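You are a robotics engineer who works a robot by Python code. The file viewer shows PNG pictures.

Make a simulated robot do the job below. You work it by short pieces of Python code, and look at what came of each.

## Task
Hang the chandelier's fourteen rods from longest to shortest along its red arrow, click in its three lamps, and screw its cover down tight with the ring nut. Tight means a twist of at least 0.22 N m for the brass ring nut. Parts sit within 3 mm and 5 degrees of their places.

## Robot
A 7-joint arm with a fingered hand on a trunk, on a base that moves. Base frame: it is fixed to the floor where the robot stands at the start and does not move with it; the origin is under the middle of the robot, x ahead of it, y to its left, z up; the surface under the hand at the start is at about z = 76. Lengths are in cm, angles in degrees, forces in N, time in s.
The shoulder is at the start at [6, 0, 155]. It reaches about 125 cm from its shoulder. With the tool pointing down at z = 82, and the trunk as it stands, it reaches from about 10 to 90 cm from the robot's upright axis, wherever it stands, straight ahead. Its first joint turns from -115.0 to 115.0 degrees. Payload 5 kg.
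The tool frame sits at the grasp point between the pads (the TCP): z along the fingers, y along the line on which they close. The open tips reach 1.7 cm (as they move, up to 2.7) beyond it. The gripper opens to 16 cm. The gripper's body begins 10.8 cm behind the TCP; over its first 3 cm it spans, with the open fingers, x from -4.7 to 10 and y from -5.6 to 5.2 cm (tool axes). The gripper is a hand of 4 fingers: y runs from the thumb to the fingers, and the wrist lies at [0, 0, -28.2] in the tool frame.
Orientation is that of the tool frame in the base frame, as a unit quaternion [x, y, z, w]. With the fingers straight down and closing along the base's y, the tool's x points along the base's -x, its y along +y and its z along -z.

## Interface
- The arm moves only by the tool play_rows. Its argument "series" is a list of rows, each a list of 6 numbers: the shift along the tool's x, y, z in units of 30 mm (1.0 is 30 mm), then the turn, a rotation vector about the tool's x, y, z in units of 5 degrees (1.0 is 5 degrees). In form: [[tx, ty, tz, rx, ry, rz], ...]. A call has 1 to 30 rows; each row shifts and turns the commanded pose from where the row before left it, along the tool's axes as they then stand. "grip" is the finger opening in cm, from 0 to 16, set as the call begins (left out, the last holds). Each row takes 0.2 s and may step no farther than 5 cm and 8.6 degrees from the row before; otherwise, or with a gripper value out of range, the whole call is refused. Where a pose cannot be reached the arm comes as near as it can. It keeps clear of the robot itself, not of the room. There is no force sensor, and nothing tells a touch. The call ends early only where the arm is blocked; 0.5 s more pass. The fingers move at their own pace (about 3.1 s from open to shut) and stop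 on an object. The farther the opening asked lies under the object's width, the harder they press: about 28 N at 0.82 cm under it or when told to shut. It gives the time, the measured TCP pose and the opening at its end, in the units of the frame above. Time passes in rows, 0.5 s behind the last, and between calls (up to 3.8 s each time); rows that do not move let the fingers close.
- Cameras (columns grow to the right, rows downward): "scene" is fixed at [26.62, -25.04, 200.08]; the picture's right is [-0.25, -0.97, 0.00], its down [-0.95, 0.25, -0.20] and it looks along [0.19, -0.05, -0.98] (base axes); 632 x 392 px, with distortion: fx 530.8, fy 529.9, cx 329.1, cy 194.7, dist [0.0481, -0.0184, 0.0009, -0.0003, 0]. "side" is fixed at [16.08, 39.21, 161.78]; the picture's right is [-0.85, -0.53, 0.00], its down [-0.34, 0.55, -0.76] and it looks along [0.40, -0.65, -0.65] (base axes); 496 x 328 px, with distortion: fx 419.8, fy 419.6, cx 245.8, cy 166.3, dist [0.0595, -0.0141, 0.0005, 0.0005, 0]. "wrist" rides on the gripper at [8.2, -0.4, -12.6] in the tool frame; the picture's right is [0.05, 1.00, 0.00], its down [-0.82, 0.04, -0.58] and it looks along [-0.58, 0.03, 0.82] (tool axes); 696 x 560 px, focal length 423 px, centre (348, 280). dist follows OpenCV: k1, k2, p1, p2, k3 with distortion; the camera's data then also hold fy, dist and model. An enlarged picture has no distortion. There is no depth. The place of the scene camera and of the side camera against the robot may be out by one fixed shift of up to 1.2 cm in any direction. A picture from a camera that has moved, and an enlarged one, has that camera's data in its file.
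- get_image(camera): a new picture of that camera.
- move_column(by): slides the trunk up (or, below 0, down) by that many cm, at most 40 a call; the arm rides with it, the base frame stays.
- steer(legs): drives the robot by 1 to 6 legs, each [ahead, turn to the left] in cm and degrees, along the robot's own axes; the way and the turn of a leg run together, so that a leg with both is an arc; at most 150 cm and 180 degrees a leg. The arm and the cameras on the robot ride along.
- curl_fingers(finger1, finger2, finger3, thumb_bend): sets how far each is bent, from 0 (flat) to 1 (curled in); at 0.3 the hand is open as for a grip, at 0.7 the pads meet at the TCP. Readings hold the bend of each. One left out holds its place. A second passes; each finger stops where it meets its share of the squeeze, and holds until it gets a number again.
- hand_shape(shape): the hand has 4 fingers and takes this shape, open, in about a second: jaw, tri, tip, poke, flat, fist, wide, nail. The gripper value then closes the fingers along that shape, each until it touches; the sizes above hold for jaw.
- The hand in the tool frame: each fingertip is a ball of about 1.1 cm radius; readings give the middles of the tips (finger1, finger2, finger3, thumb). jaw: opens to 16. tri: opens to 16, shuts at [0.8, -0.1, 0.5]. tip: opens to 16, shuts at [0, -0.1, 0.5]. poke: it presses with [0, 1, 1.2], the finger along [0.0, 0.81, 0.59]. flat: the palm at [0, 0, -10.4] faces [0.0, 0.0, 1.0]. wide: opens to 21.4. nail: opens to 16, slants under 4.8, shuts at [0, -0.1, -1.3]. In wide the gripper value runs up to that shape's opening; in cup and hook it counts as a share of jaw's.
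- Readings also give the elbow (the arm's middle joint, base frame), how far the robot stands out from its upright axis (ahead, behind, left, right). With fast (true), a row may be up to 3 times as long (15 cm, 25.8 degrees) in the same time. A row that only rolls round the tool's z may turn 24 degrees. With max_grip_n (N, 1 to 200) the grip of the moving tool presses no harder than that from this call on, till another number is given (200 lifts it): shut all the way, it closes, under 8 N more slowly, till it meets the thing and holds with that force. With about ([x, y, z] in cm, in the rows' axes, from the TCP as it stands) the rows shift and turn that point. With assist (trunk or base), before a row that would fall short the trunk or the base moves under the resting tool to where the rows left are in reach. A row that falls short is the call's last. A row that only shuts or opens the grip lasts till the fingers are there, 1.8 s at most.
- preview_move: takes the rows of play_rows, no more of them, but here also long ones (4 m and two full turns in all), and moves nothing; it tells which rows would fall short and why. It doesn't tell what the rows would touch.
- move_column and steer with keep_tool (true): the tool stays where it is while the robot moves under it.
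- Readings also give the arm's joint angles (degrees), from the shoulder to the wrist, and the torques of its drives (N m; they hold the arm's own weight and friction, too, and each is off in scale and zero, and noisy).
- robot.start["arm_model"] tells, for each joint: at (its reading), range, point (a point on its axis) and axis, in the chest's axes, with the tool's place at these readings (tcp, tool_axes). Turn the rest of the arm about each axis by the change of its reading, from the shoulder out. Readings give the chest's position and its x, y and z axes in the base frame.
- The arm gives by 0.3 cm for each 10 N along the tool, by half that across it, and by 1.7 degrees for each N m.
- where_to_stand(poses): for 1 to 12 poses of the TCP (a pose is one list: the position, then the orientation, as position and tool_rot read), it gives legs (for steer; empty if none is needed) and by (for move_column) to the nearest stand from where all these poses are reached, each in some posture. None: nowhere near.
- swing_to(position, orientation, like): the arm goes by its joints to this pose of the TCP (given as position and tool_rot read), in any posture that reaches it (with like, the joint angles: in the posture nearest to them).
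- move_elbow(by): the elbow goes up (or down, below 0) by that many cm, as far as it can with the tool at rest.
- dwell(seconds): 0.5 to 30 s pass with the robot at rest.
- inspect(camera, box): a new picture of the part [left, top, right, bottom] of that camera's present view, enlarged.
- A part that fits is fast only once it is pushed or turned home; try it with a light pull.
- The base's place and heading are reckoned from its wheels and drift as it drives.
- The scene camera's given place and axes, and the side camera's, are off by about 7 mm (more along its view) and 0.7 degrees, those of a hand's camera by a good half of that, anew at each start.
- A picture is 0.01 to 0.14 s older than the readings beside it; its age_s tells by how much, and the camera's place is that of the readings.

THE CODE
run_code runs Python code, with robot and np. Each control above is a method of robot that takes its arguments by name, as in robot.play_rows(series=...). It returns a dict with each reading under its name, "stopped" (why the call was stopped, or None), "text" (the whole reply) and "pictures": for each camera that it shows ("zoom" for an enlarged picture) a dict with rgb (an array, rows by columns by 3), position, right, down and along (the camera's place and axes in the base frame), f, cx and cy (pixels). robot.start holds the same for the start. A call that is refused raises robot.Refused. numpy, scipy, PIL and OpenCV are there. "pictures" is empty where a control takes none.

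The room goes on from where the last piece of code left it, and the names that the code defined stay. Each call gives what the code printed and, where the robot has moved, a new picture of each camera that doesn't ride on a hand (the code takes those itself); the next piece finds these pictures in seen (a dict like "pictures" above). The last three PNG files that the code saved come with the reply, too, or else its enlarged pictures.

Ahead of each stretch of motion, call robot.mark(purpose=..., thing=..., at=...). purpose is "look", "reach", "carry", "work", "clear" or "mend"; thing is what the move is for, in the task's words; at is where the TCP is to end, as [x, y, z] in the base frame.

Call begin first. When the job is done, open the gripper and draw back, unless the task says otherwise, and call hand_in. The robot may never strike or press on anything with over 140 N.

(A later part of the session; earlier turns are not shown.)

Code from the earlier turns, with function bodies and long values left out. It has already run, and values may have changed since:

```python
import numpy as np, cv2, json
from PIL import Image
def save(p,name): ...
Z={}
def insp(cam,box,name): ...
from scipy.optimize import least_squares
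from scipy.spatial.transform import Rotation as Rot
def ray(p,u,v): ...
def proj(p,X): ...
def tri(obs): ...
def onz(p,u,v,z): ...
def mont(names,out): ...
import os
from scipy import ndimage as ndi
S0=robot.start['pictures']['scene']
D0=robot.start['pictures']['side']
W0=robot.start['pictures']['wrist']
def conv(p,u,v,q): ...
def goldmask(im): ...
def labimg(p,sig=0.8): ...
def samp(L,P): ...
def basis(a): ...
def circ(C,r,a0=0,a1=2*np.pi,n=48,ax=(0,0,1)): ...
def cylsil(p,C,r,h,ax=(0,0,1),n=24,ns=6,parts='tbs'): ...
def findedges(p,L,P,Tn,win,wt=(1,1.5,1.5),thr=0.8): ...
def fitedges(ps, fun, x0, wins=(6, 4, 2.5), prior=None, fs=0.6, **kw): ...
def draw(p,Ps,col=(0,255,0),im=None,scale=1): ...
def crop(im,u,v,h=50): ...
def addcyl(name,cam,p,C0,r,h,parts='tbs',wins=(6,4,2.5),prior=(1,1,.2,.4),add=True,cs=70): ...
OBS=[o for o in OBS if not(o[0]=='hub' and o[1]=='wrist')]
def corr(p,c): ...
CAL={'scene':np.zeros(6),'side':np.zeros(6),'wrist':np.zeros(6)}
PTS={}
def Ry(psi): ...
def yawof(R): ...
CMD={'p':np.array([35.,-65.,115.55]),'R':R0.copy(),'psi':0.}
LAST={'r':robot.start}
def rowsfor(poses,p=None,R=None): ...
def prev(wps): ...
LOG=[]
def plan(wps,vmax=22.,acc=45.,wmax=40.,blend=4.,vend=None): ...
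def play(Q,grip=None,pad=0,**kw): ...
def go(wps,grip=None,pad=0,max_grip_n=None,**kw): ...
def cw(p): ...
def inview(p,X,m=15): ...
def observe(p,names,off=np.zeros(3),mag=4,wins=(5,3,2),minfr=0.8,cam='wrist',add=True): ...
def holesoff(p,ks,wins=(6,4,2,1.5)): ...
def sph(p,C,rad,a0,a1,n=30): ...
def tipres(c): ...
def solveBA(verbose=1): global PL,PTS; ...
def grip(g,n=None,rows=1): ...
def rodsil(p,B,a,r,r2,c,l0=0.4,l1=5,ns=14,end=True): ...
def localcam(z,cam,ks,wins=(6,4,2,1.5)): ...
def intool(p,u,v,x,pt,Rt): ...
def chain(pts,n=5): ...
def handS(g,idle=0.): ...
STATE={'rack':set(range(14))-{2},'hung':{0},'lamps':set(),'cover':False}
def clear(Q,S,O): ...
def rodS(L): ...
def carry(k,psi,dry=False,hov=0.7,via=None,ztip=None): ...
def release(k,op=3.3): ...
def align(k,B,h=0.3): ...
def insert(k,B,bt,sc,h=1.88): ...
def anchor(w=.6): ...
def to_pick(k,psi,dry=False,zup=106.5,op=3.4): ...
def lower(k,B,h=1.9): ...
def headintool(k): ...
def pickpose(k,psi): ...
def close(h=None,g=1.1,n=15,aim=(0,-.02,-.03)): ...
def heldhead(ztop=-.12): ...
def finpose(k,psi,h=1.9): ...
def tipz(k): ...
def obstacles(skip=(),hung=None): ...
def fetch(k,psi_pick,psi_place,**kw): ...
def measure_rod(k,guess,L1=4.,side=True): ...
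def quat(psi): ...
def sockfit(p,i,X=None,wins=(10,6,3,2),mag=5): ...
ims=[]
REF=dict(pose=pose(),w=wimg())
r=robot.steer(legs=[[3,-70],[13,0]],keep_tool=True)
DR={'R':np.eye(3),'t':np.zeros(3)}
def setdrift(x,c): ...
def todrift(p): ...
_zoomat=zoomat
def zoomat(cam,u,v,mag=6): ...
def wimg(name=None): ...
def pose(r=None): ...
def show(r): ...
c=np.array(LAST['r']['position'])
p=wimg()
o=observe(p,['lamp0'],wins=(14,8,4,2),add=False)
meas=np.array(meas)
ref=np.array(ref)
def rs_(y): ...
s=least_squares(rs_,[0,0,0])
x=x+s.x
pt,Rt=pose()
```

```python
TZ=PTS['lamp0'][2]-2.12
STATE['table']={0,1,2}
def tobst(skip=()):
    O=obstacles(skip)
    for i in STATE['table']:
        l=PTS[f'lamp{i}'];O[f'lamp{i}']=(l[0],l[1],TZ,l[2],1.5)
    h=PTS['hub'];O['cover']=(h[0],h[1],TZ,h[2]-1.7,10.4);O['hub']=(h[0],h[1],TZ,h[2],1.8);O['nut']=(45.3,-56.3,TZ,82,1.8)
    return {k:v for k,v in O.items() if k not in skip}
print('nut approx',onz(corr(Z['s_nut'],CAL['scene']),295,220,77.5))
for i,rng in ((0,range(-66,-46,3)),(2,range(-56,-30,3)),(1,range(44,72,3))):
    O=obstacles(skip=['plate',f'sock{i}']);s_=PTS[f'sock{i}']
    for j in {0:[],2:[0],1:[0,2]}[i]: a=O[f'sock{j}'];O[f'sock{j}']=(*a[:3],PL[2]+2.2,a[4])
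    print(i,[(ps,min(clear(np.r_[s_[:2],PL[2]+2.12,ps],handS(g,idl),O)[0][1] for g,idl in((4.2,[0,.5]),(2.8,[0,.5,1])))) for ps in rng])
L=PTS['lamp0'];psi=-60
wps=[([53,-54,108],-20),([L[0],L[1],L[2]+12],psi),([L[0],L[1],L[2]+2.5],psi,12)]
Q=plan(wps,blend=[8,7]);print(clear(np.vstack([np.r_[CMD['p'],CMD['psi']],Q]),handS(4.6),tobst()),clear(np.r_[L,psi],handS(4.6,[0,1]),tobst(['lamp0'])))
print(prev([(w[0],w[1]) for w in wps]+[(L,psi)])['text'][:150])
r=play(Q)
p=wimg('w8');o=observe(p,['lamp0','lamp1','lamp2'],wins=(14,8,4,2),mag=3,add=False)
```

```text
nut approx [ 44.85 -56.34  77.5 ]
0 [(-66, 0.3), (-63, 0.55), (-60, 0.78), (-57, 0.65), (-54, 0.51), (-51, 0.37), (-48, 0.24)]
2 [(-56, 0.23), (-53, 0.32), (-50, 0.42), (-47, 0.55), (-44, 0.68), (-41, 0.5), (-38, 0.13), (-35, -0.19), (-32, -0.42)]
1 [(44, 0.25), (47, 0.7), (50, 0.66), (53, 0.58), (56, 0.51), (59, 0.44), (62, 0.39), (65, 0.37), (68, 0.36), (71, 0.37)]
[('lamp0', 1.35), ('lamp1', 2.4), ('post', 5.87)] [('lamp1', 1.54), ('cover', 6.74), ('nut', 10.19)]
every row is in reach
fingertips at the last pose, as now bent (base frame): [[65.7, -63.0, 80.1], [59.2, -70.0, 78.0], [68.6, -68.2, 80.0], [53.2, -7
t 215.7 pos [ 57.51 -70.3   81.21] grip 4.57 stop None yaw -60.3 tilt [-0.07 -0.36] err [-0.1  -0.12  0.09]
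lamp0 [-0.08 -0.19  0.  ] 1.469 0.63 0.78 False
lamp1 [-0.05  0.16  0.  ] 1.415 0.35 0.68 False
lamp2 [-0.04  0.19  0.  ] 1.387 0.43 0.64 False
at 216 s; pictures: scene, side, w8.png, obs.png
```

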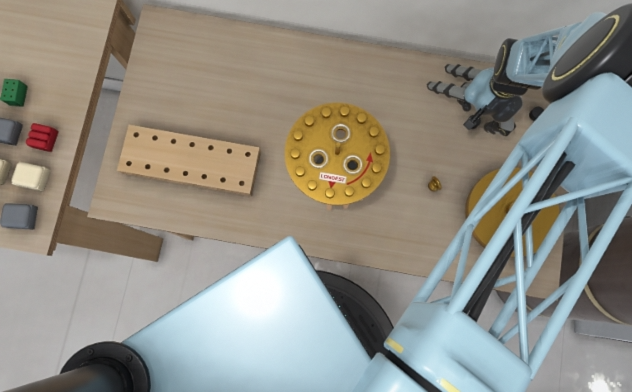

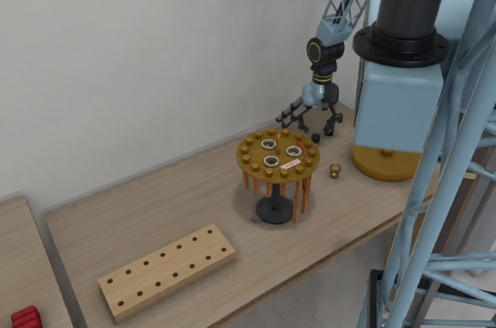

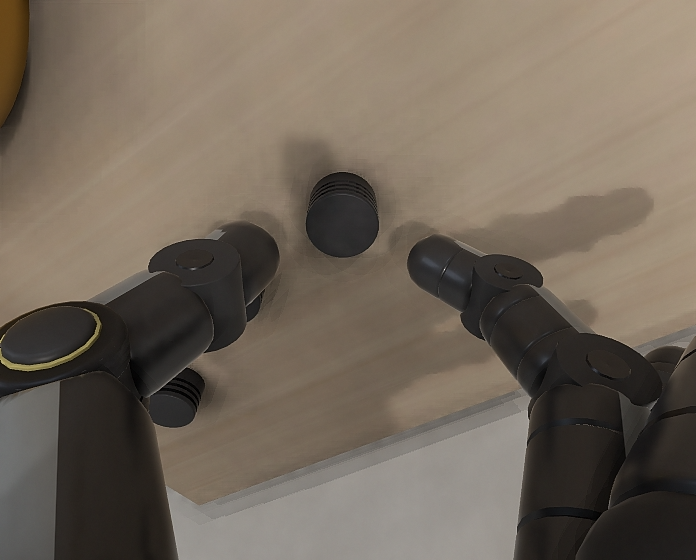

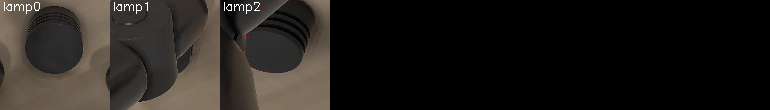

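```python
def lampfit(X,free=False,mag=4,r=1.5,h=2.1,wins=(20,12,6,3),parts='tbs',name='lamp.png'):
    z=zoomat('wrist',*proj(cw(wimg()),X-[0,0,1]),mag);zc=cw(z)
    if free:
        f=lambda x,p:cylsil(p,x[:3],r,x[3],parts=parts);x,m,fr=fitedges(zc,f,[*X,h],wins=wins,prior=[1,1,1,1],thr=.5)
    else:
        f=lambda x,p:cylsil(p,np.r_[x,X[2]],r,h,parts=parts);x,m,fr=fitedges(zc,f,X[:2],wins=wins,thr=.5)
    im=np.clip((np.array(z['rgb'])/255.)**.6*255,0,255).astype(np.uint8)
    Image.fromarray(draw(zc,f(x,zc)[0],(0,255,0),im)).save(name)
    C=x[:3] if free else np.r_[x,X[2]];pt,Rt=pose()
    print('lamp',x,round(m,2),round(fr,2),'in tool',Rt.T@(C-pt));return C,fr
C,fr=lampfit(PTS['lamp0']+[-.08,-.19,0],free=True)
C,fr=lampfit(PTS['lamp0']+[-.08,-.19,0],name='l2.png')
```

```text
lamp [ 57.42 -70.3   78.69   1.6 ] 0.6 0.8 in tool [ 0.05 -0.07  2.52]
lamp [ 57.5  -70.42] 1.1 0.45 in tool [-0.09 -0.06  2.59]
at 216 s; pictures: lamp.png, l2.png
```

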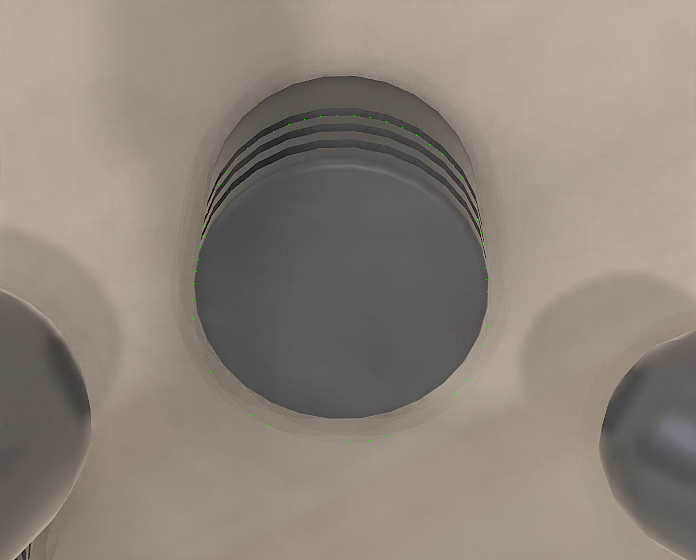

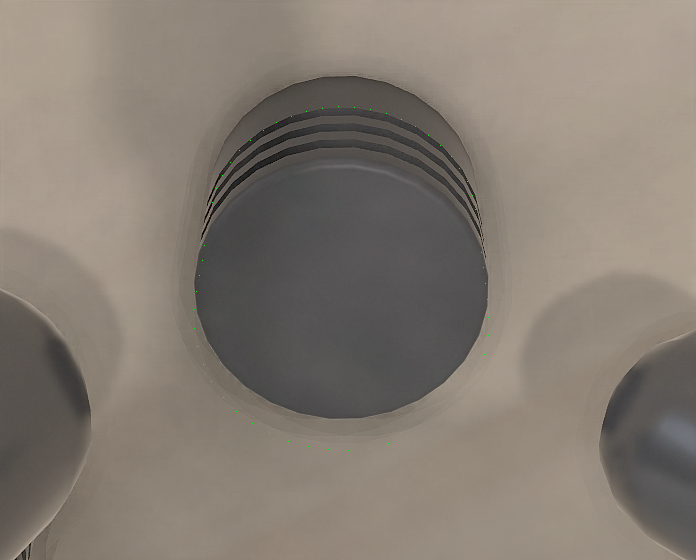

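```python
def gridinit(zc,f,X,Rt,rng=.8,step=.04,cap=40):
    L=labimg(zc);g=np.linalg.norm(np.stack([ndi.sobel(L[...,c],a) for c in range(3) for a in(0,1)],-1),axis=-1);g=cv2.GaussianBlur(np.minimum(g,cap),(0,0),2)
    best=(-1,)
    for dx in np.arange(-rng,rng+.01,step):
        for dy in np.arange(-rng,rng+.01,step):
            b=X+Rt@np.array([dx,dy,0]);uv=proj(zc,f(b)[0]);s_=ndi.map_coordinates(g,[uv[:,1],uv[:,0]],order=1).mean()
            if s_>best[0]:best=(s_,b)
    return best[1]
def lampfit(X,free=False,mag=4,r=1.49,h=2.1,wins=(6,4,3),parts='tbs',name='lamp.png'):
    z=zoomat('wrist',*proj(cw(wimg()),X-[0,0,1]),mag);zc=cw(z);pt,Rt=pose()
    X=gridinit(zc,lambda b:cylsil(zc,b,r,h,parts=parts),X,Rt)
    if free:
        f=lambda x,p:cylsil(p,x[:3],r,x[3],parts=parts);x,m,fr=fitedges(zc,f,[*X,h],wins=wins,prior=[1,1,1,1],thr=.5)
    else:
        f=lambda x,p:cylsil(p,np.r_[x,X[2]],r,h,parts=parts);x,m,fr=fitedges(zc,f,X[:2],wins=wins,thr=.5)
    im=np.clip((np.array(z['rgb'])/255.)**.6*255,0,255).astype(np.uint8)
    Image.fromarray(draw(zc,f(x,zc)[0],(0,255,0),im)).save(name)
    C=x[:3] if free else np.r_[x,X[2]]
    print('lamp',x,round(m,2),round(fr,2),'in tool',Rt.T@(C-pt));return C,fr,zc
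C,fr,zl=lampfit(PTS['lamp0'],free=True)
C2,fr,zl=lampfit(PTS['lamp0'],name='l2.png');os.remove('l2.png')
# where the fingertips are in the fixed cameras, as a check of the drift fit
pt,Rt=pose();ims=[]
for cam,full in(('side',D0),('scene',S0)):
    z=zoomat(cam,*proj(corr(full,CAL[cam]),pt+Rt@np.array([0,4,0])),6);zc=corr(z,CAL[cam])
    P=np.vstack([sph(zc,pt+Rt@np.array(LAST['r']['fingertips'][k]),1.1,0,360,40)[0] for k in range(4)]+[cylsil(zc,PTS['lamp0'],1.49,2.1)[0]])
    ims.append(cv2.resize(draw(zc,P,(0,255,0)),(640,400)))
Image.fromarray(np.hstack(ims)).save('m1.png')
```

```text
lamp [ 57.36 -70.2   78.42   2.14] 0.26 0.91 in tool [ 0.17 -0.07  2.79]
lamp [ 57.31 -70.12] 1.34 0.48 in tool [ 0.26 -0.08  2.59]
at 216 s; pictures: lamp.png, m1.png
```

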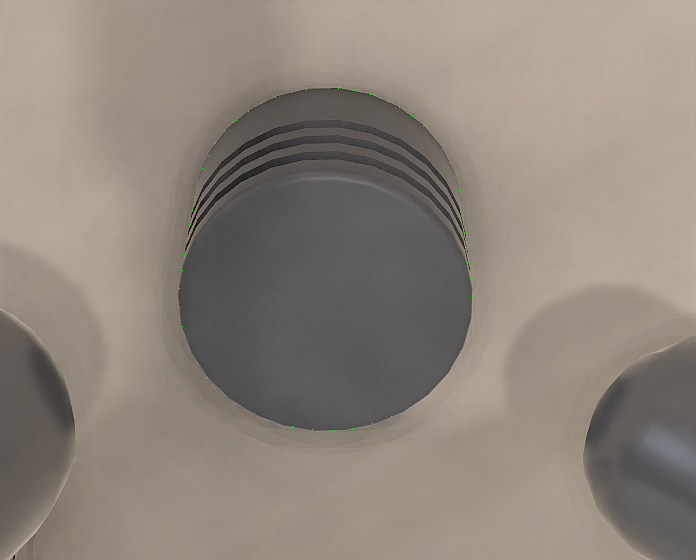

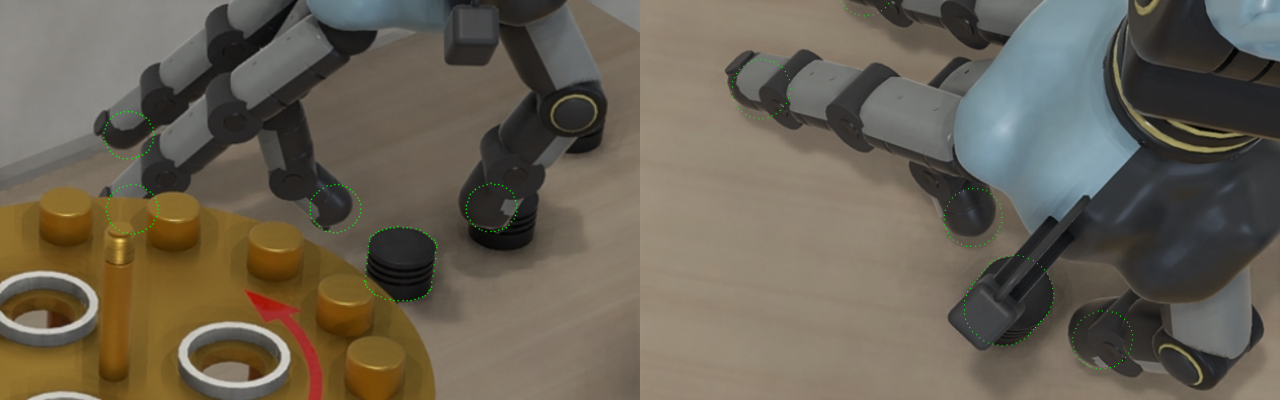

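```python
pt,Rt=pose()
t=CMD['p']+Rt@np.array([.15,-.05,2.68])
r=go([(t,CMD['psi'],7)])
C,fr,zl=lampfit(pose()[0]+Rt@np.array([0,0,.1]),free=True,mag=3)
```

```text
t 216.7 pos [ 57.36 -70.1   78.49] grip 4.57 stop None yaw -60.3 tilt [-0.07 -0.36] err [-0.13 -0.01  0.05]
lamp [ 57.63 -70.3   78.53   2.15] 0.25 0.94 in tool [-0.3   0.14 -0.04]
at 217 s; pictures: scene, side, lamp.png
```

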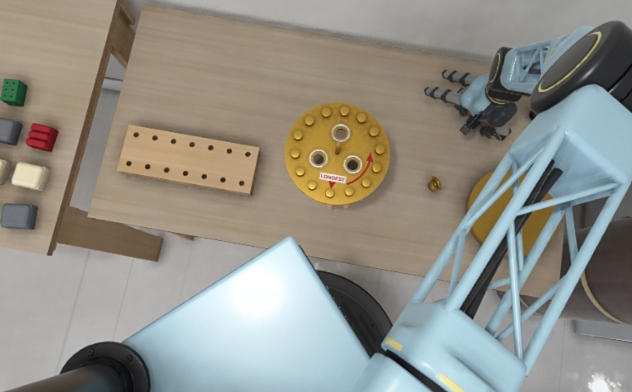

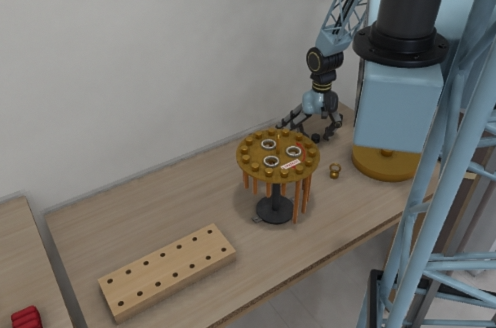

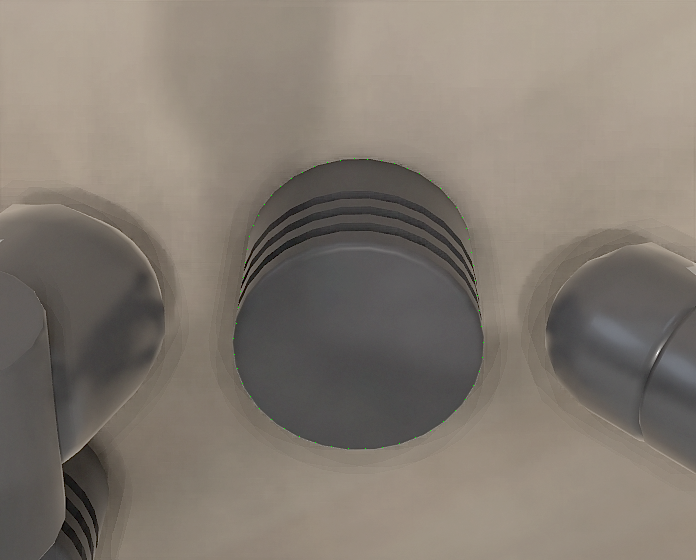

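```python
p=CMD['p']+CMD['R']@np.array([-.22,0.03,-.07]);q=np.r_[p,CMD['psi']]
r=play([q]*6,grip=2.0,max_grip_n=28);print(r['fingertips'],r['joint torques'])
C,fr,zl=lampfit(pose()[0]+Rt@np.array([0,0,.05]),free=True,mag=3,parts='tb')
```

```text
t 218.4 pos [ 57.48 -70.25  78.54] grip 2.72 stop None yaw -60.3 tilt [-0.07 -0.36] err [-0.15  0.02  0.03]
[[3.04, 10.05, 0.25], [0.02, 2.25, 0.53], [-2.9, 10.23, 0.05], [0.04, -2.32, 0.33]] [0.12, -57.09, 8.02, -6.69, 0.82, -0.01, -0.33]
lamp [ 57.49 -70.17  78.58   2.15] 0.25 0.86 in tool [ 0.06  0.05 -0.04]
at 218 s; pictures: scene, side, lamp.png
```

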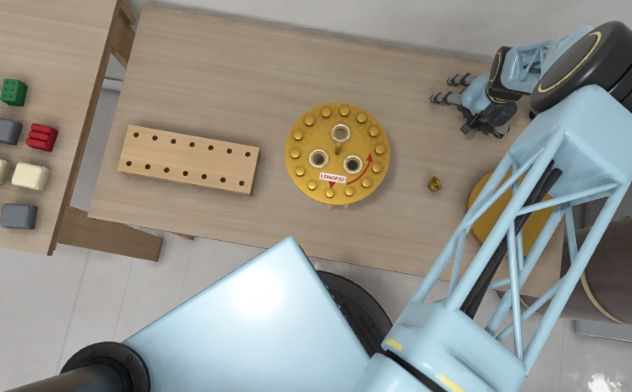

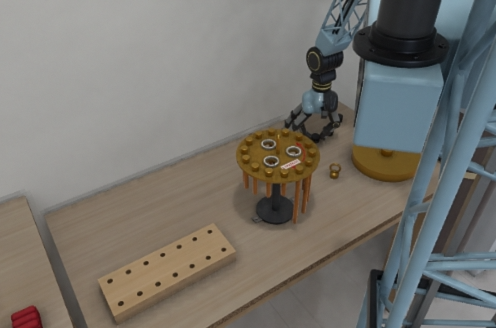

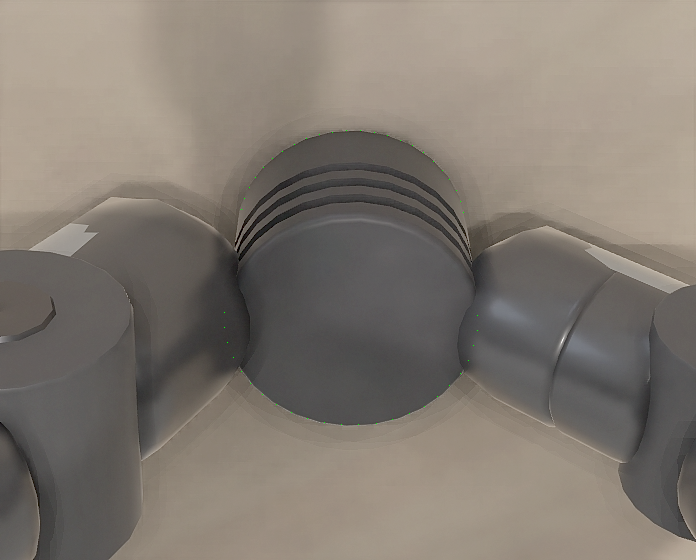

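```python
def lampS(): 
    a=np.linspace(0,2*np.pi,8,endpoint=False);return np.c_[np.cos(a),np.sin(a),0*a+1.65,0*a+.52]
def lamp_carry(j,i,psi,hl=(0.05,0.03),dry=False):
    STATE['table'].discard(j);s_=PTS[f'sock{i}'];p0=CMD['p'].copy();ps0=CMD['psi']
    t=s_-Ry(psi)@np.r_[hl,0];t[2]=s_[2]+.55+2.12
    O=tobst()
    for zc in (102.5,104,105.5,107,108.5):
      for bl in (16,12,8):
        wps=[([p0[0],p0[1],p0[2]+3],ps0,12),([p0[0],p0[1],zc],ps0+(psi-ps0)*.4),([t[0],t[1],zc],psi),(t,psi,6)]
        Q=plan(wps,blend=[1,bl,2.2],acc=35);Qa=np.vstack([np.r_[p0,ps0],Q]);i0=3;i1=len(Qa)-int(np.argmax(np.hypot(*(Qa[::-1,:2]-t[:2]).T)>.4))+1
        c=clear(Qa[i0:i1],np.vstack([lampS(),handS(2.8,[0,1])]),O)
        if c[0][1]>1.2:break
      if c[0][1]>1.2:break
    print(zc,bl,c,len(Q),clear(Qa[i1-1:],handS(2.8,[1]),O))
    if dry:return Q
    assert c[0][1]>1
    robot.mark(purpose='carry',thing=['first','second','third'][j]+' lamp',at=[float(t[0]),float(t[1]),float(PL[2]+2.1)])
    return play(Q)
anchor(.6)
r=lamp_carry(0,0,-59);print(r['fingertips'],r['joint torques'])
s_=PTS['sock0'];W=cw(wimg())
zw=zoomat('wrist',*proj(W,s_+[0,0,.8]),3.5);zs=zoomat('side',*proj(corr(D0,CAL['side']),s_+[0,0,1]),9);zn=zoomat('scene',*proj(corr(S0,CAL['scene']),s_+[0,0,1]),9)
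save(zw,'m1.png');save(zs,'m2.png');save(zn,'m3.png')
```

```text
107 16 [('post', 1.67), ('lamp1', 5.16), ('head12', 5.84)] 22 [('sock0', 0.92), ('head9', 1.38), ('plate', 1.55)]
t 223.3 pos [ 53.21 -30.9  100.19] grip 2.73 stop None yaw -59.4 tilt [-0.06 -0.1 ] err [ 0.1  -0.12  0.03]
[[3.05, 9.48, 0.43], [0.02, 2.25, 0.53], [-2.99, 9.48, 0.59], [0.04, -2.32, 0.33]] [-0.9, -46.89, 4.18, 0.25, 0.9, -0.08, -0.3]
at 223 s; pictures: scene, side, m1.png, m2.png, m3.png
```

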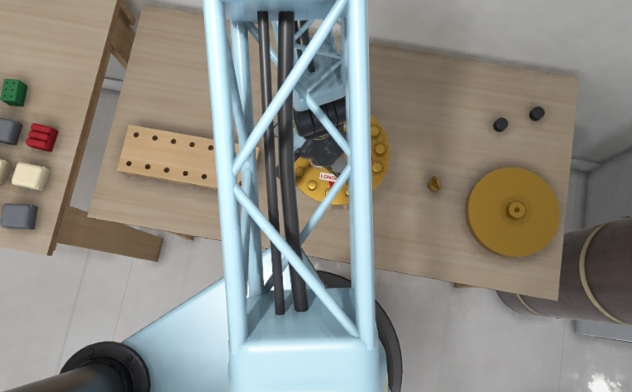

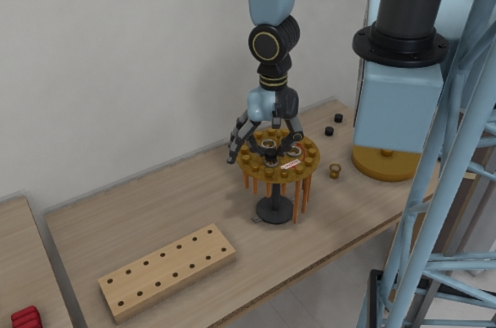

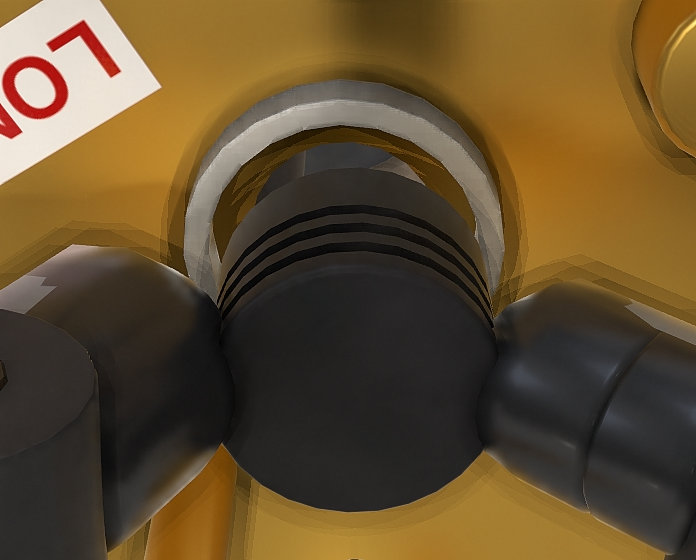

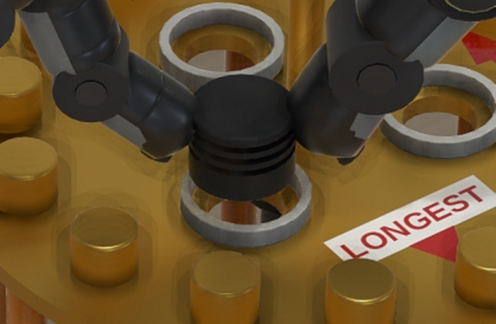

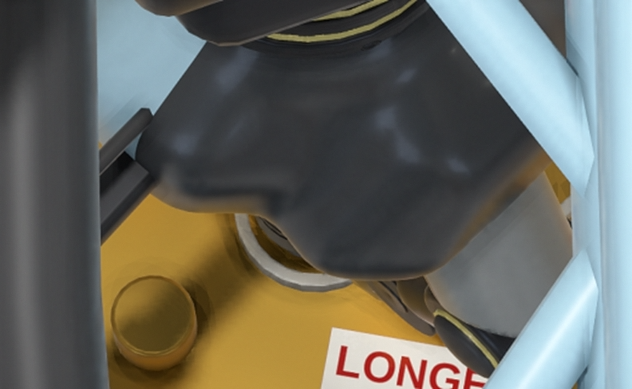

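```python
def arcs(p,C,r,a0,a1,n,ax=(0,0,1)):
    e1,e2,_=basis(ax);v=p['position']-np.asarray(C);ph=np.arctan2(v@e2,v@e1);return circ(C,r,ph+a0,ph+a1,n,ax)
def cat(*o): return np.vstack([a[0] for a in o]),np.vstack([a[1] for a in o])
def ringcam(zc,i,span=1.35,wins=(14,8,4,2),inner=True):
    X=PTS[f'sock{i}']
    def f(x,p):
        C=X+[x[0],x[1],0];o=[arcs(p,C,1.845,-span,span,40),arcs(p,C-[0,0,.6],1.845,-span*.8,span*.8,20)]
        if inner:o.append(arcs(p,C,1.55,-span*.8,span*.8,30))
        return cat(*o)
    b=gridinit(zc,lambda b:f(b-X,zc),X,np.eye(3),rng=.4,step=.025)-X
    x,m,fr=fitedges(zc,f,b[:2],wins=(4,3,2),wt=(1,.6,.6));print(' ring',x,round(m,2),round(fr,2))
    zc=dict(zc);zc['position']=zc['position']-[x[0],x[1],0];return zc,x,f([0,0],zc)[0]
LR,LH=1.49,2.15
def lampsil(p,y):
    a=np.array([y[3],y[4],1.]);a/=np.linalg.norm(a);B=np.array(y[:3])
    return cat(arcs(p,B,LR,-1.15,1.15,36,a),arcs(p,B+a*(LH-.03),LR-.02,np.pi-.85,np.pi+.85,24,a))
def measure_lamp(i,bt=(0.05,0.03,2.11),side=True,inner=True):
    pt,Rt=pose();s_=PTS[f'sock{i}'];B0=pt+Rt@np.array(bt);W=cw(wimg())
    zw,ow,Pw=ringcam(cw(zoomat('wrist',*proj(W,s_+[0,0,.8]),3.5)),i,inner=inner);ps=[zw];Ps=[Pw]
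    B0=B0-[ow[0],ow[1],0]
    zs=corr(zoomat('side',*proj(corr(D0,CAL['side']),s_+[0,0,1]),9),CAL['side'])
    if side: zs,os_,Pr=ringcam(zs,i,inner=inner);ps.append(zs);Ps.append(Pr)
    B0=gridinit(zw,lambda b:lampsil(zw,[*b,0,0]),B0,Rt,rng=.4,step=.025)
    y1,m1,fr1=fitedges(zw,lambda y,p:lampsil(p,[y[0],y[1],B0[2],y[2],y[3]]),[B0[0],B0[1],0,0],wins=(6,4,2),prior=[1,1,.05,.05],thr=.4)
    y=np.array([y1[0],y1[1],B0[2],y1[2],y1[3]]);print(' wrist only',y[:3]-s_,np.degrees(y[3:]),round(m1,2),round(fr1,2))
    if side:
        y,m,fr=fitedges(ps,lambda y,p:lampsil(p,y),y,wins=(6,4,2),prior=[1,1,.3,.05,.05],thr=.4);print(' both',y[:3]-s_,np.degrees(y[3:]),round(m,2),round(fr,2))
    ims=[]
    for k,p in enumerate([zw,zs]):
        sc=1 if k==0 else 2
        im=cv2.resize(np.clip((np.array(p['rgb'])/255.)**.7*255,0,255).astype(np.uint8),None,fx=sc,fy=sc,interpolation=cv2.INTER_CUBIC)
        im=draw(p,lampsil(p,y)[0],(0,255,0),im,sc)
        if k<len(Ps): im=draw(p,Ps[k],(255,0,0),im,sc)
        ims.append(crop(im,*(proj(p,s_+[0,0,1.1])*sc),250))
    Image.fromarray(np.hstack(ims)).save('lamp.png')
    print(' bottom in tool',Rt.T@(y[:3]+[ow[0],ow[1],0]-pt));return y
y=measure_lamp(0)
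```

```text
ring [-0.01 -0.09] 0.26 0.99
 ring [-0.   -0.01] 0.24 0.99
 wrist only [-0.17  0.27  0.59] [-0.07  0.02] 0.3 0.96
 both [-0.19  0.3   0.72] [-1.28  1.06] 0.38 0.77
 bottom in tool [ 0.49 -0.05  1.98]
at 223 s; pictures: lamp.png
```

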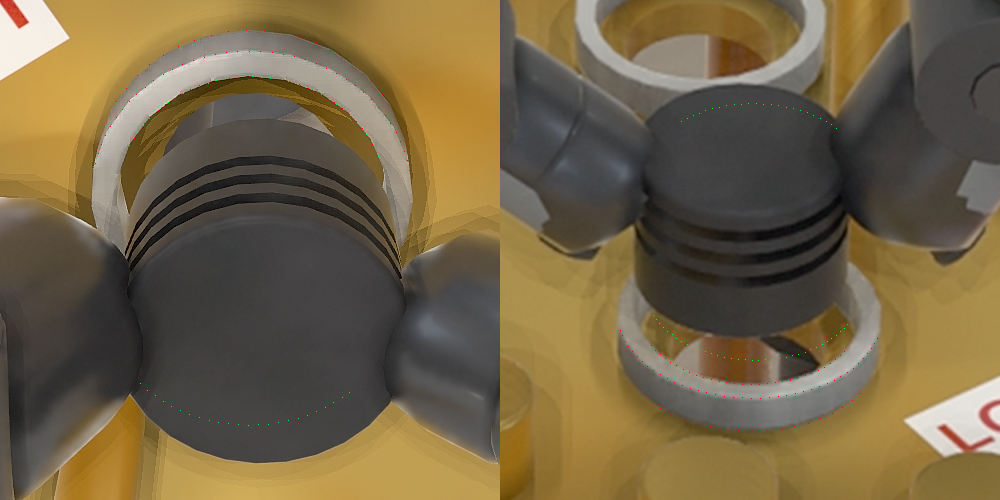

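```python
def measure_lamp(i,bt=(0.05,0.03,2.11),side=True,inner=True,rng=.15):
    pt,Rt=pose();s_=PTS[f'sock{i}'];B0=pt+Rt@np.array(bt);W=cw(wimg())
    zw,ow,Pw=ringcam(cw(zoomat('wrist',*proj(W,s_+[0,0,.8]),3.5)),i,inner=inner);ps=[zw];Ps=[Pw]
    B0=B0-[ow[0],ow[1],0]
    zs=corr(zoomat('side',*proj(corr(D0,CAL['side']),s_+[0,0,1]),9),CAL['side'])
    if side: zs,os_,Pr=ringcam(zs,i,inner=inner);ps.append(zs);Ps.append(Pr)
    B0=gridinit(zw,lambda b:lampsil(zw,[*b,0,0]),B0,Rt,rng=rng,step=.015,cap=20)
    y1,m1,fr1=fitedges(zw,lambda y,p:lampsil(p,[y[0],y[1],B0[2],y[2],y[3]]),[B0[0],B0[1],0,0],wins=(5,3,2),prior=[1,1,.05,.05],thr=.3)
    y=np.array([y1[0],y1[1],B0[2],y1[2],y1[3]]);print(' wrist only',y[:3]-s_,np.degrees(y[3:]),round(m1,2),round(fr1,2))
    if side:
        y,m,fr=fitedges(ps,lambda y,p:lampsil(p,y),y,wins=(5,3,2),prior=[1,1,.3,.05,.05],thr=.3);print(' both',y[:3]-s_,np.degrees(y[3:]),round(m,2),round(fr,2))
    ims=[]
    for k,p in enumerate([zw,zs]):
        sc=1 if k==0 else 2
        im=cv2.resize(np.clip((np.array(p['rgb'])/255.)**.7*255,0,255).astype(np.uint8),None,fx=sc,fy=sc,interpolation=cv2.INTER_CUBIC)
        im=draw(p,lampsil(p,y)[0],(0,255,0),im,sc)
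        if k<len(Ps): im=draw(p,Ps[k],(255,0,0),im,sc)
        ims.append(crop(im,*(proj(p,s_+[0,0,1.1])*sc),250))
    Image.fromarray(np.hstack(ims)).save('lamp.png')
    bt=Rt.T@(y[:3]+[ow[0],ow[1],0]-pt);print(' bottom in tool',bt);return y,bt
y,bt=measure_lamp(0)
```

```text
ring [-0.01 -0.09] 0.26 0.99
 ring [-0.   -0.01] 0.24 0.99
 wrist only [ 0.15 -0.03  0.59] [ 3.45 -3.81] 0.7 0.69
 both [ 0.14 -0.02  0.72] [ 1.64 -0.03] 0.23 0.97
 bottom in tool [0.05 0.07 1.99]
at 223 s; pictures: lamp.png
```

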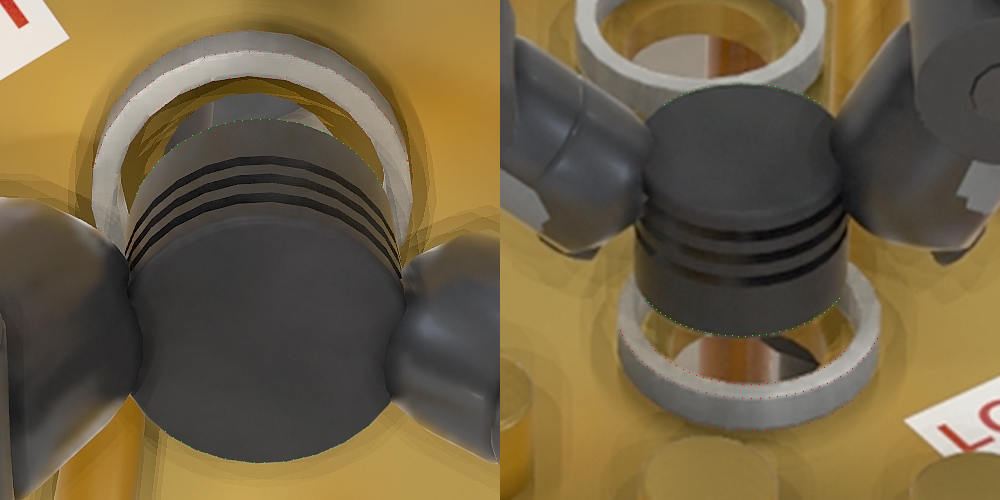

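```python
def lamp_align(i,y,h=.2):
    d=PTS[f'sock{i}']-y[:3]
    return go([(CMD['p']+[d[0]*.9,d[1]*.9,min(0,d[2]+h)],CMD['psi'],2)],acc=10,pad=1)
lamp_align(0,y);y,bt=measure_lamp(0,bt,inner=False)
```

```text
t 224.1 pos [ 52.99 -30.81  99.5 ] grip 2.73 stop None yaw -59.4 tilt [-0.06 -0.1 ] err [ 0.01 -0.06 -0.14]
 ring [ 0.03 -0.05] 0.31 0.93
 ring [-0.01  0.01] 0.32 1.0
 wrist only [-0.09  0.13  0.03] [ 3.88 -5.6 ] 0.34 0.81
 both [-0.07  0.19  0.33] [-5.85 -1.71] 0.28 0.76
 bottom in tool [0.16 0.19 1.68]
at 224 s; pictures: scene, side, lamp.png
```

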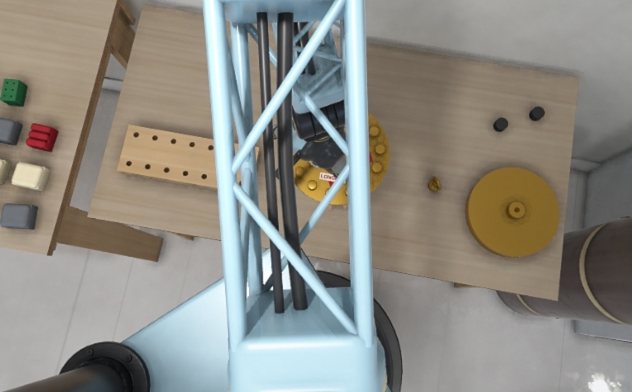

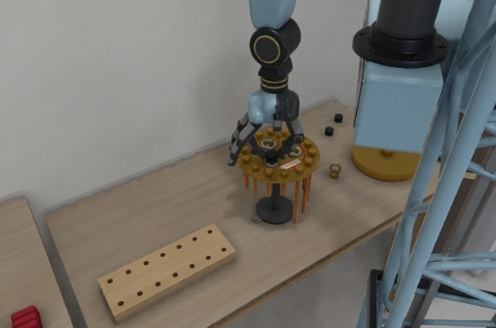

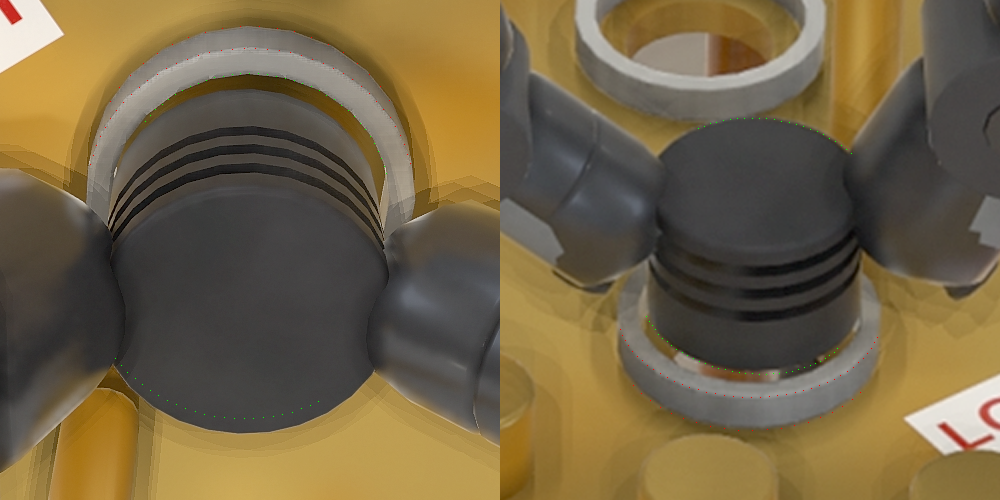

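```python
def lamp_where(i,bt,tilt=(0,0),side=True):
    pt,Rt=pose();s_=PTS[f'sock{i}'];W=cw(wimg())
    zw,ow,Pw=ringcam(cw(zoomat('wrist',*proj(W,s_+[0,0,.8]),3.5)),i,inner=False)
    B=pt+Rt@np.array(bt)-[ow[0],ow[1],0];y=np.r_[B,tilt]
    zs=corr(zoomat('side',*proj(corr(D0,CAL['side']),s_+[0,0,1]),9),CAL['side'])
    g=lambda x,p:lampsil(p,y+np.r_[x[0]*zs['right']+[0,0,x[1]],0,0])
    x,m,fr=fitedges(zs,g,[0,0],wins=(4,3,2),thr=.3)
    ims=[]
    for k,p in enumerate([zw,zs]):
        sc=1 if k==0 else 2
        im=cv2.resize(np.clip((np.array(p['rgb'])/255.)**.7*255,0,255).astype(np.uint8),None,fx=sc,fy=sc,interpolation=cv2.INTER_CUBIC)
        im=draw(p,lampsil(p,y)[0],(0,255,0),im,sc)
        if k==0: im=draw(p,Pw,(255,0,0),im,sc)
        ims.append(crop(im,*(proj(p,s_+[0,0,1.1])*sc),250))
    Image.fromarray(np.hstack(ims)).save('lamp.png')
    print('offset',B-s_,'side resid (right,up)',x,round(fr,2));return y,x
bt=np.array([.05,.07,1.99]);y,x=lamp_where(0,bt,(np.radians(1.64),0))
```

```text
ring [ 0.03 -0.05] 0.29 0.92
offset [-0.12  0.03  0.02] side resid (right,up) [-0.05 -0.02] 0.81
at 224 s; pictures: lamp.png
```

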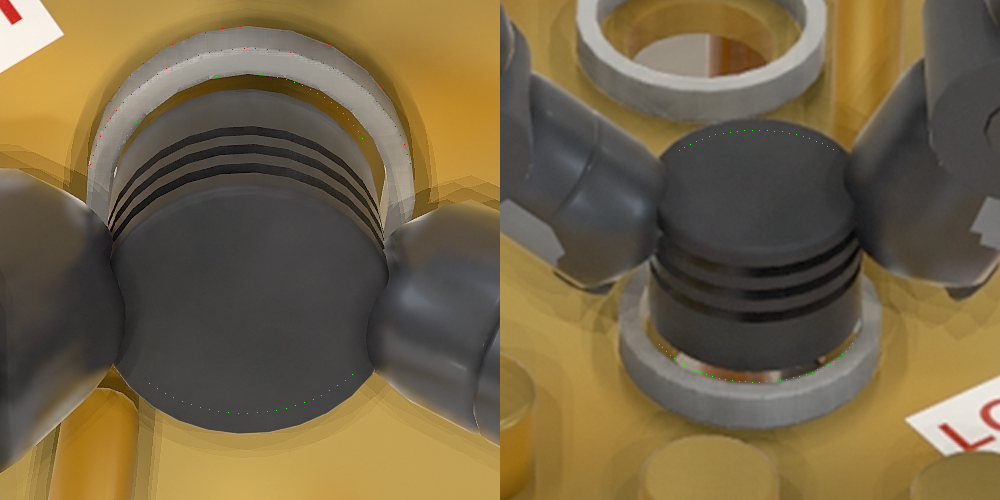

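```python
r=robot.get_image(camera='wrist');print(r.keys());print(r['text'][:600]);p=r['pictures']['wrist']
def campose(p):
    M=np.array([p['right'],p['down'],p['along']]).T;U,_,Vt=np.linalg.svd(M);return np.array(p['position']),U@Vt
o0,M0=campose(W0);Rs=Rot.from_quat(robot.start['tool_rot']).as_matrix();HE_R=Rs.T@M0;HE_t=Rs.T@(o0-np.array(robot.start['position']));print(HE_t,HE_R)
o,M=campose(p);Rr=M@HE_R.T;print(o-Rr@HE_t,LAST['r']['position'],np.degrees(Rot.from_matrix(Rr@Rot.from_quat(LAST['r']['tool_rot']).as_matrix().T).as_rotvec()))
```

```text
dict_keys(['stopped', 'text', 'taken', 'pictures'])
taken
[  8.06  -0.5  -12.61] [[ 0.05 -0.82 -0.58]
 [ 1.    0.04  0.03]
 [-0.   -0.58  0.82]]
[ 52.56 -32.01  99.8 ] [52.48, -32.04, 99.5] [-0.14 -0.1   0.1 ]
at 224 s; pictures: none, as the robot has not moved
```

```python
cams={}
for p in [v for k,v in Z.items() if v['along'][2]<-.75 and v['position'][2]<150 and k not in('w7','w8')]+[o[2] for o in OBS if o[1]=='wrist']:
    cams[tuple(np.round(p['position'],2))]=p
ts=[];Rs_=[]
for p in cams.values():
    o,M=campose(p);c=[]
    for L in LOG+[robot.start]:
        R=Rot.from_quat(L['tool_rot']).as_matrix();t=R.T@(o-np.array(L['position']));c.append((np.linalg.norm(t-[8.2,-.4,-12.6]),t,R.T@M))
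    c=[a for a in c if a[0]<.55]
    if c: a=c[0];ts.append(a[1]);Rs_.append(a[2])
ts=np.array(ts);print(len(ts),ts.mean(0),ts.std(0));Rm=Rot.from_matrix(Rs_).mean();print(np.degrees((Rm.inv()*Rot.from_matrix(Rs_)).as_rotvec()).std(0));print(Rm.as_matrix())
HE_t=np.clip(ts.mean(0),np.array([8.15,-.45,-12.65]),np.array([8.25,-.35,-12.55]));HE_R=Rm.as_matrix();print(HE_t)
def pose(r=None):
    o,M=campose(wimg());R=M@HE_R.T;return o-R@HE_t,R
pt,Rt=pose();print(pt,pt-CMD['p'],yawof(Rt),np.degrees(Rt[:2,2]))
y,bt=measure_lamp(0,(0.0,.05,2.1),inner=False,rng=0)
```

```text
19 [  8.13  -0.46 -12.67] [0.1  0.07 0.06]
[0.06 0.06 0.09]
[[ 0.05 -0.82 -0.58]
 [ 1.    0.04  0.03]
 [ 0.   -0.58  0.82]]
[  8.15  -0.45 -12.65]
[ 53.08 -30.87  99.75] [ 0.1  -0.11  0.11] -59.30357315335177 [ 0.12 -0.14]
 ring [ 0.03 -0.05] 0.27 0.95
 ring [-0.01  0.01] 0.3 1.0
 wrist only [-0.06 -0.04  0.16] [ 3.26 -3.65] 0.54 0.75
 both [-0.04 -0.08  0.13] [ 2.14 -0.22] 0.26 0.79
 bottom in tool [0.03 0.02 2.13]
at 224 s; pictures: lamp.png
```

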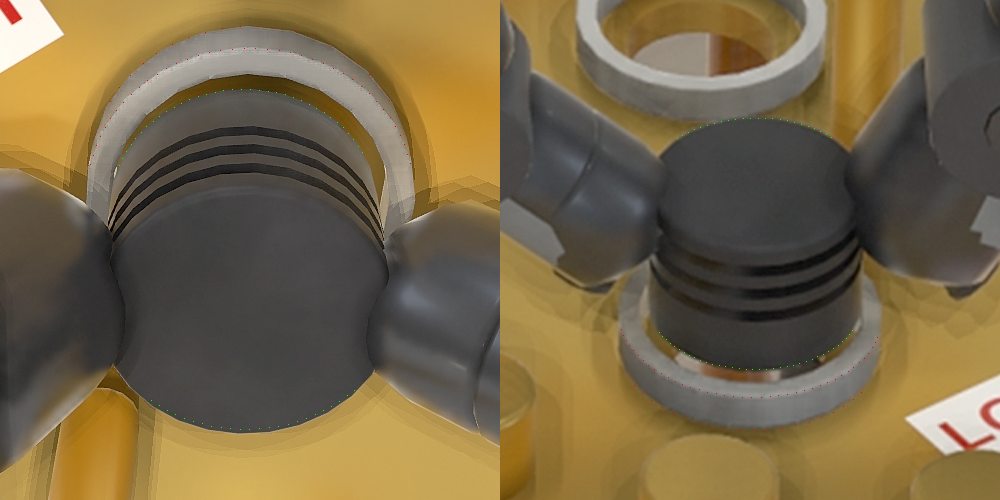

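```python
p0=CMD['p'].copy()
r=go([(p0+[.05,.06,-.03],CMD['psi'],1),(p0+[.05,.06,-.7],CMD['psi'],1.5)],acc=8,blend=.02,pad=1);print(r['joint torques'],r['fingertips'])
def lampview(i,name='lamp.png',B=None):
    s_=PTS[f'sock{i}'];W=cw(wimg());zw=cw(zoomat('wrist',*proj(W,s_+[0,0,.8]),3.5));zs=corr(zoomat('side',*proj(corr(D0,CAL['side']),s_+[0,0,.8]),12),CAL['side'])
    B=np.r_[s_[:2],PL[2]] if B is None else B;ims=[]
    for k,p in enumerate([zw,zs]):
        sc=1 if k==0 else 2
        im=cv2.resize(np.clip((np.array(p['rgb'])/255.)**.7*255,0,255).astype(np.uint8),None,fx=sc,fy=sc,interpolation=cv2.INTER_CUBIC)
        im=draw(p,circ(B+[0,0,LH-.03],LR-.02,n=90)[0],(0,255,0),im,sc);ims.append(crop(im,*(proj(p,s_+[0,0,.7])*sc),250))
    Image.fromarray(np.hstack(ims)).save(name)
    f=lambda x,p:arcs(p,B+[0,0,LH-.03+x[0]]+x[1]*p['right'],LR-.02,np.pi-.8,np.pi+.8,30)
    L=labimg(zs);best=max(((np.minimum(np.abs(samp(L,proj(zs,f([h+.04,0],zs)[0]))[:,0]-samp(L,proj(zs,f([h-.04,0],zs)[0]))[:,0]),15)*(samp(L,proj(zs,f([h-.08,0],zs)[0]))[:,0]<30)).mean(),h) for h in np.arange(-.4,.9,.02))
    x,m,fr=fitedges(zs,f,[best[1],0],wins=(4,2),thr=.3);print('lamp top over its seated height (side) %.2f'%x[0],'lateral %.2f'%x[1],round(fr,2));return x[0]
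h=lampview(0)
```

```text
t 225.2 pos [ 53.02 -30.67  98.98] grip 2.72 stop None yaw -59.3 tilt [ 0.12 -0.08] err [-0.01  0.02  0.04]
[0.92, -45.34, 3.94, 0.61, 0.79, -0.14, -0.27] [[3.05, 9.48, 0.43], [0.02, 2.25, 0.53], [-2.99, 9.48, 0.59], [0.04, -2.32, 0.33]]
lamp top over its seated height (side) 0.17 lateral -0.02 1.0
at 225 s; pictures: scene, side, lamp.png
```

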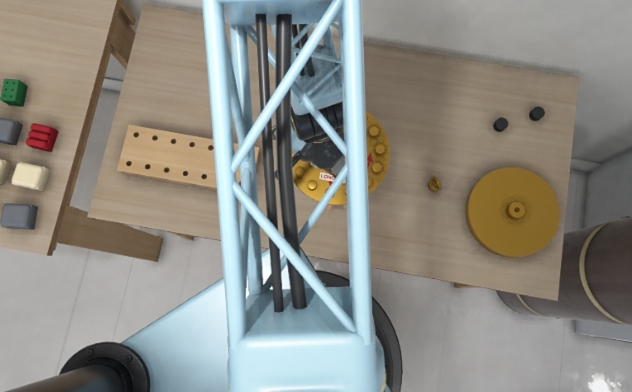

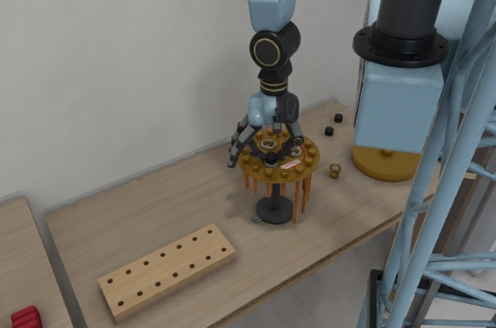

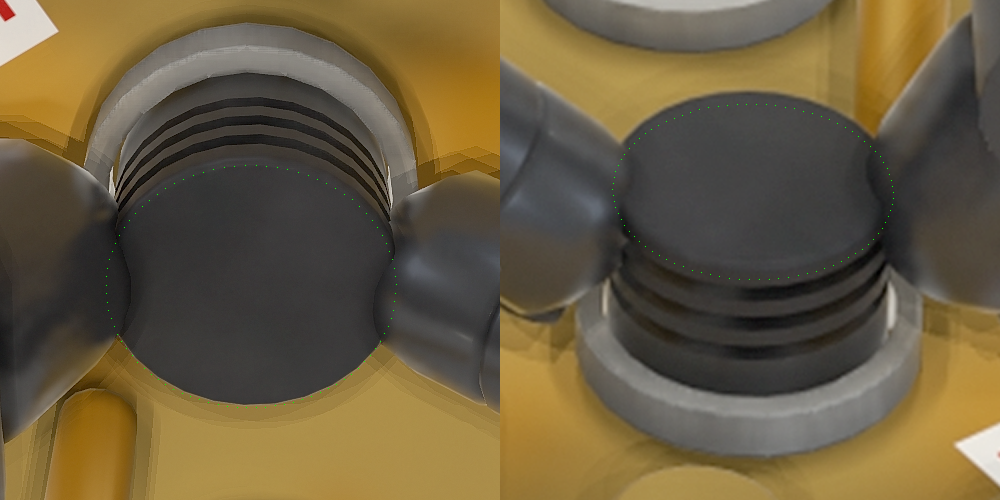

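```python
robot.mark(purpose='work',thing='first lamp',at=[float(a) for a in CMD['p']-[0,0,.2]])
pz=CMD['p'].copy()
r=go([(pz+[0,0,-.85],CMD['psi'],1.5)],acc=8,pad=2);print(r['joint torques'],r['fingertips'])
h=lampview(0)
```

```text
t 226.6 pos [ 53.09 -30.82  98.76] grip 2.78 stop None yaw -59.3 tilt [ 0.22 -0.17] err [ 0.06 -0.12  0.67]
[0.55, -36.53, 5.03, -0.09, 0.66, -0.63, -0.36] [[3.05, 9.48, 0.43], [0.02, 2.25, 0.53], [-2.99, 9.48, 0.59], [-0.1, -2.27, 0.27]]
lamp top over its seated height (side) 0.13 lateral 0.00 1.0
at 227 s; pictures: scene, side, lamp.png
```

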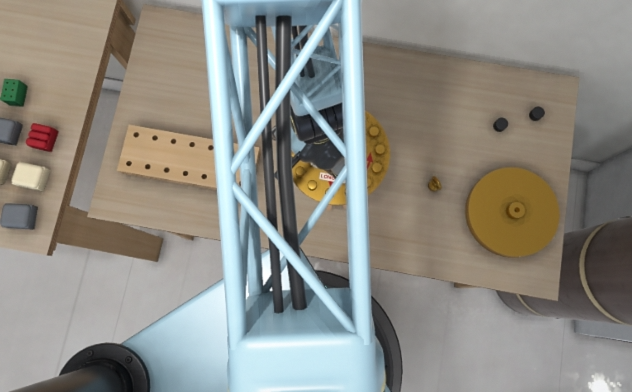

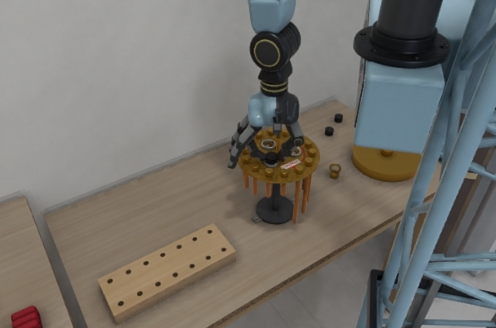

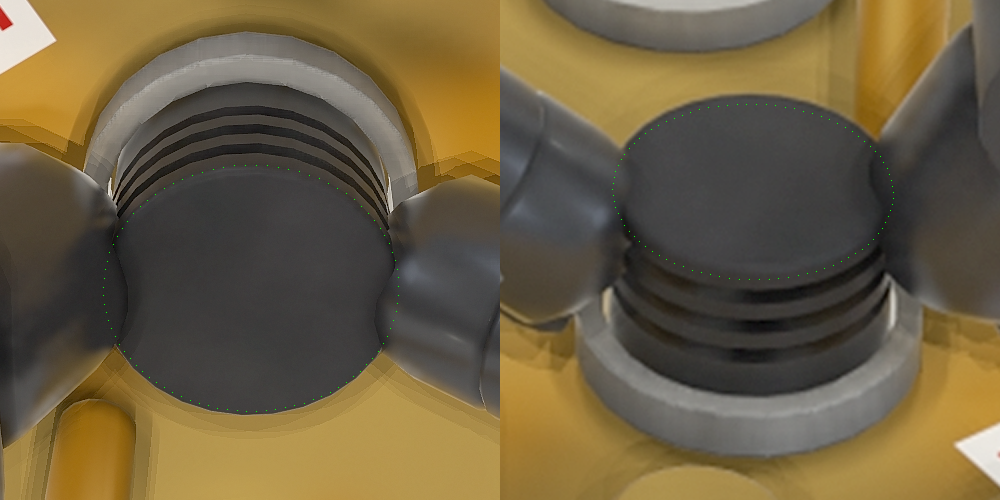

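```python
r=go([(pz+[0,0,.22],CMD['psi'],2)],acc=8,pad=1);print(r['joint torques'],r['fingertips'])
h=lampview(0)
```

```text
t 227.7 pos [ 53.05 -30.7   99.05] grip 2.71 stop None yaw -59.3 tilt [ 0.1  -0.15] err [ 0.01 -0.01 -0.11]
[-0.09, -49.09, 4.6, -0.03, 0.72, -0.31, -0.36] [[3.05, 9.48, 0.43], [0.02, 2.25, 0.53], [-2.99, 9.48, 0.59], [0.09, -2.42, 0.27]]
lamp top over its seated height (side) 0.14 lateral 0.00 1.0
at 228 s; pictures: scene, side, lamp.png
```

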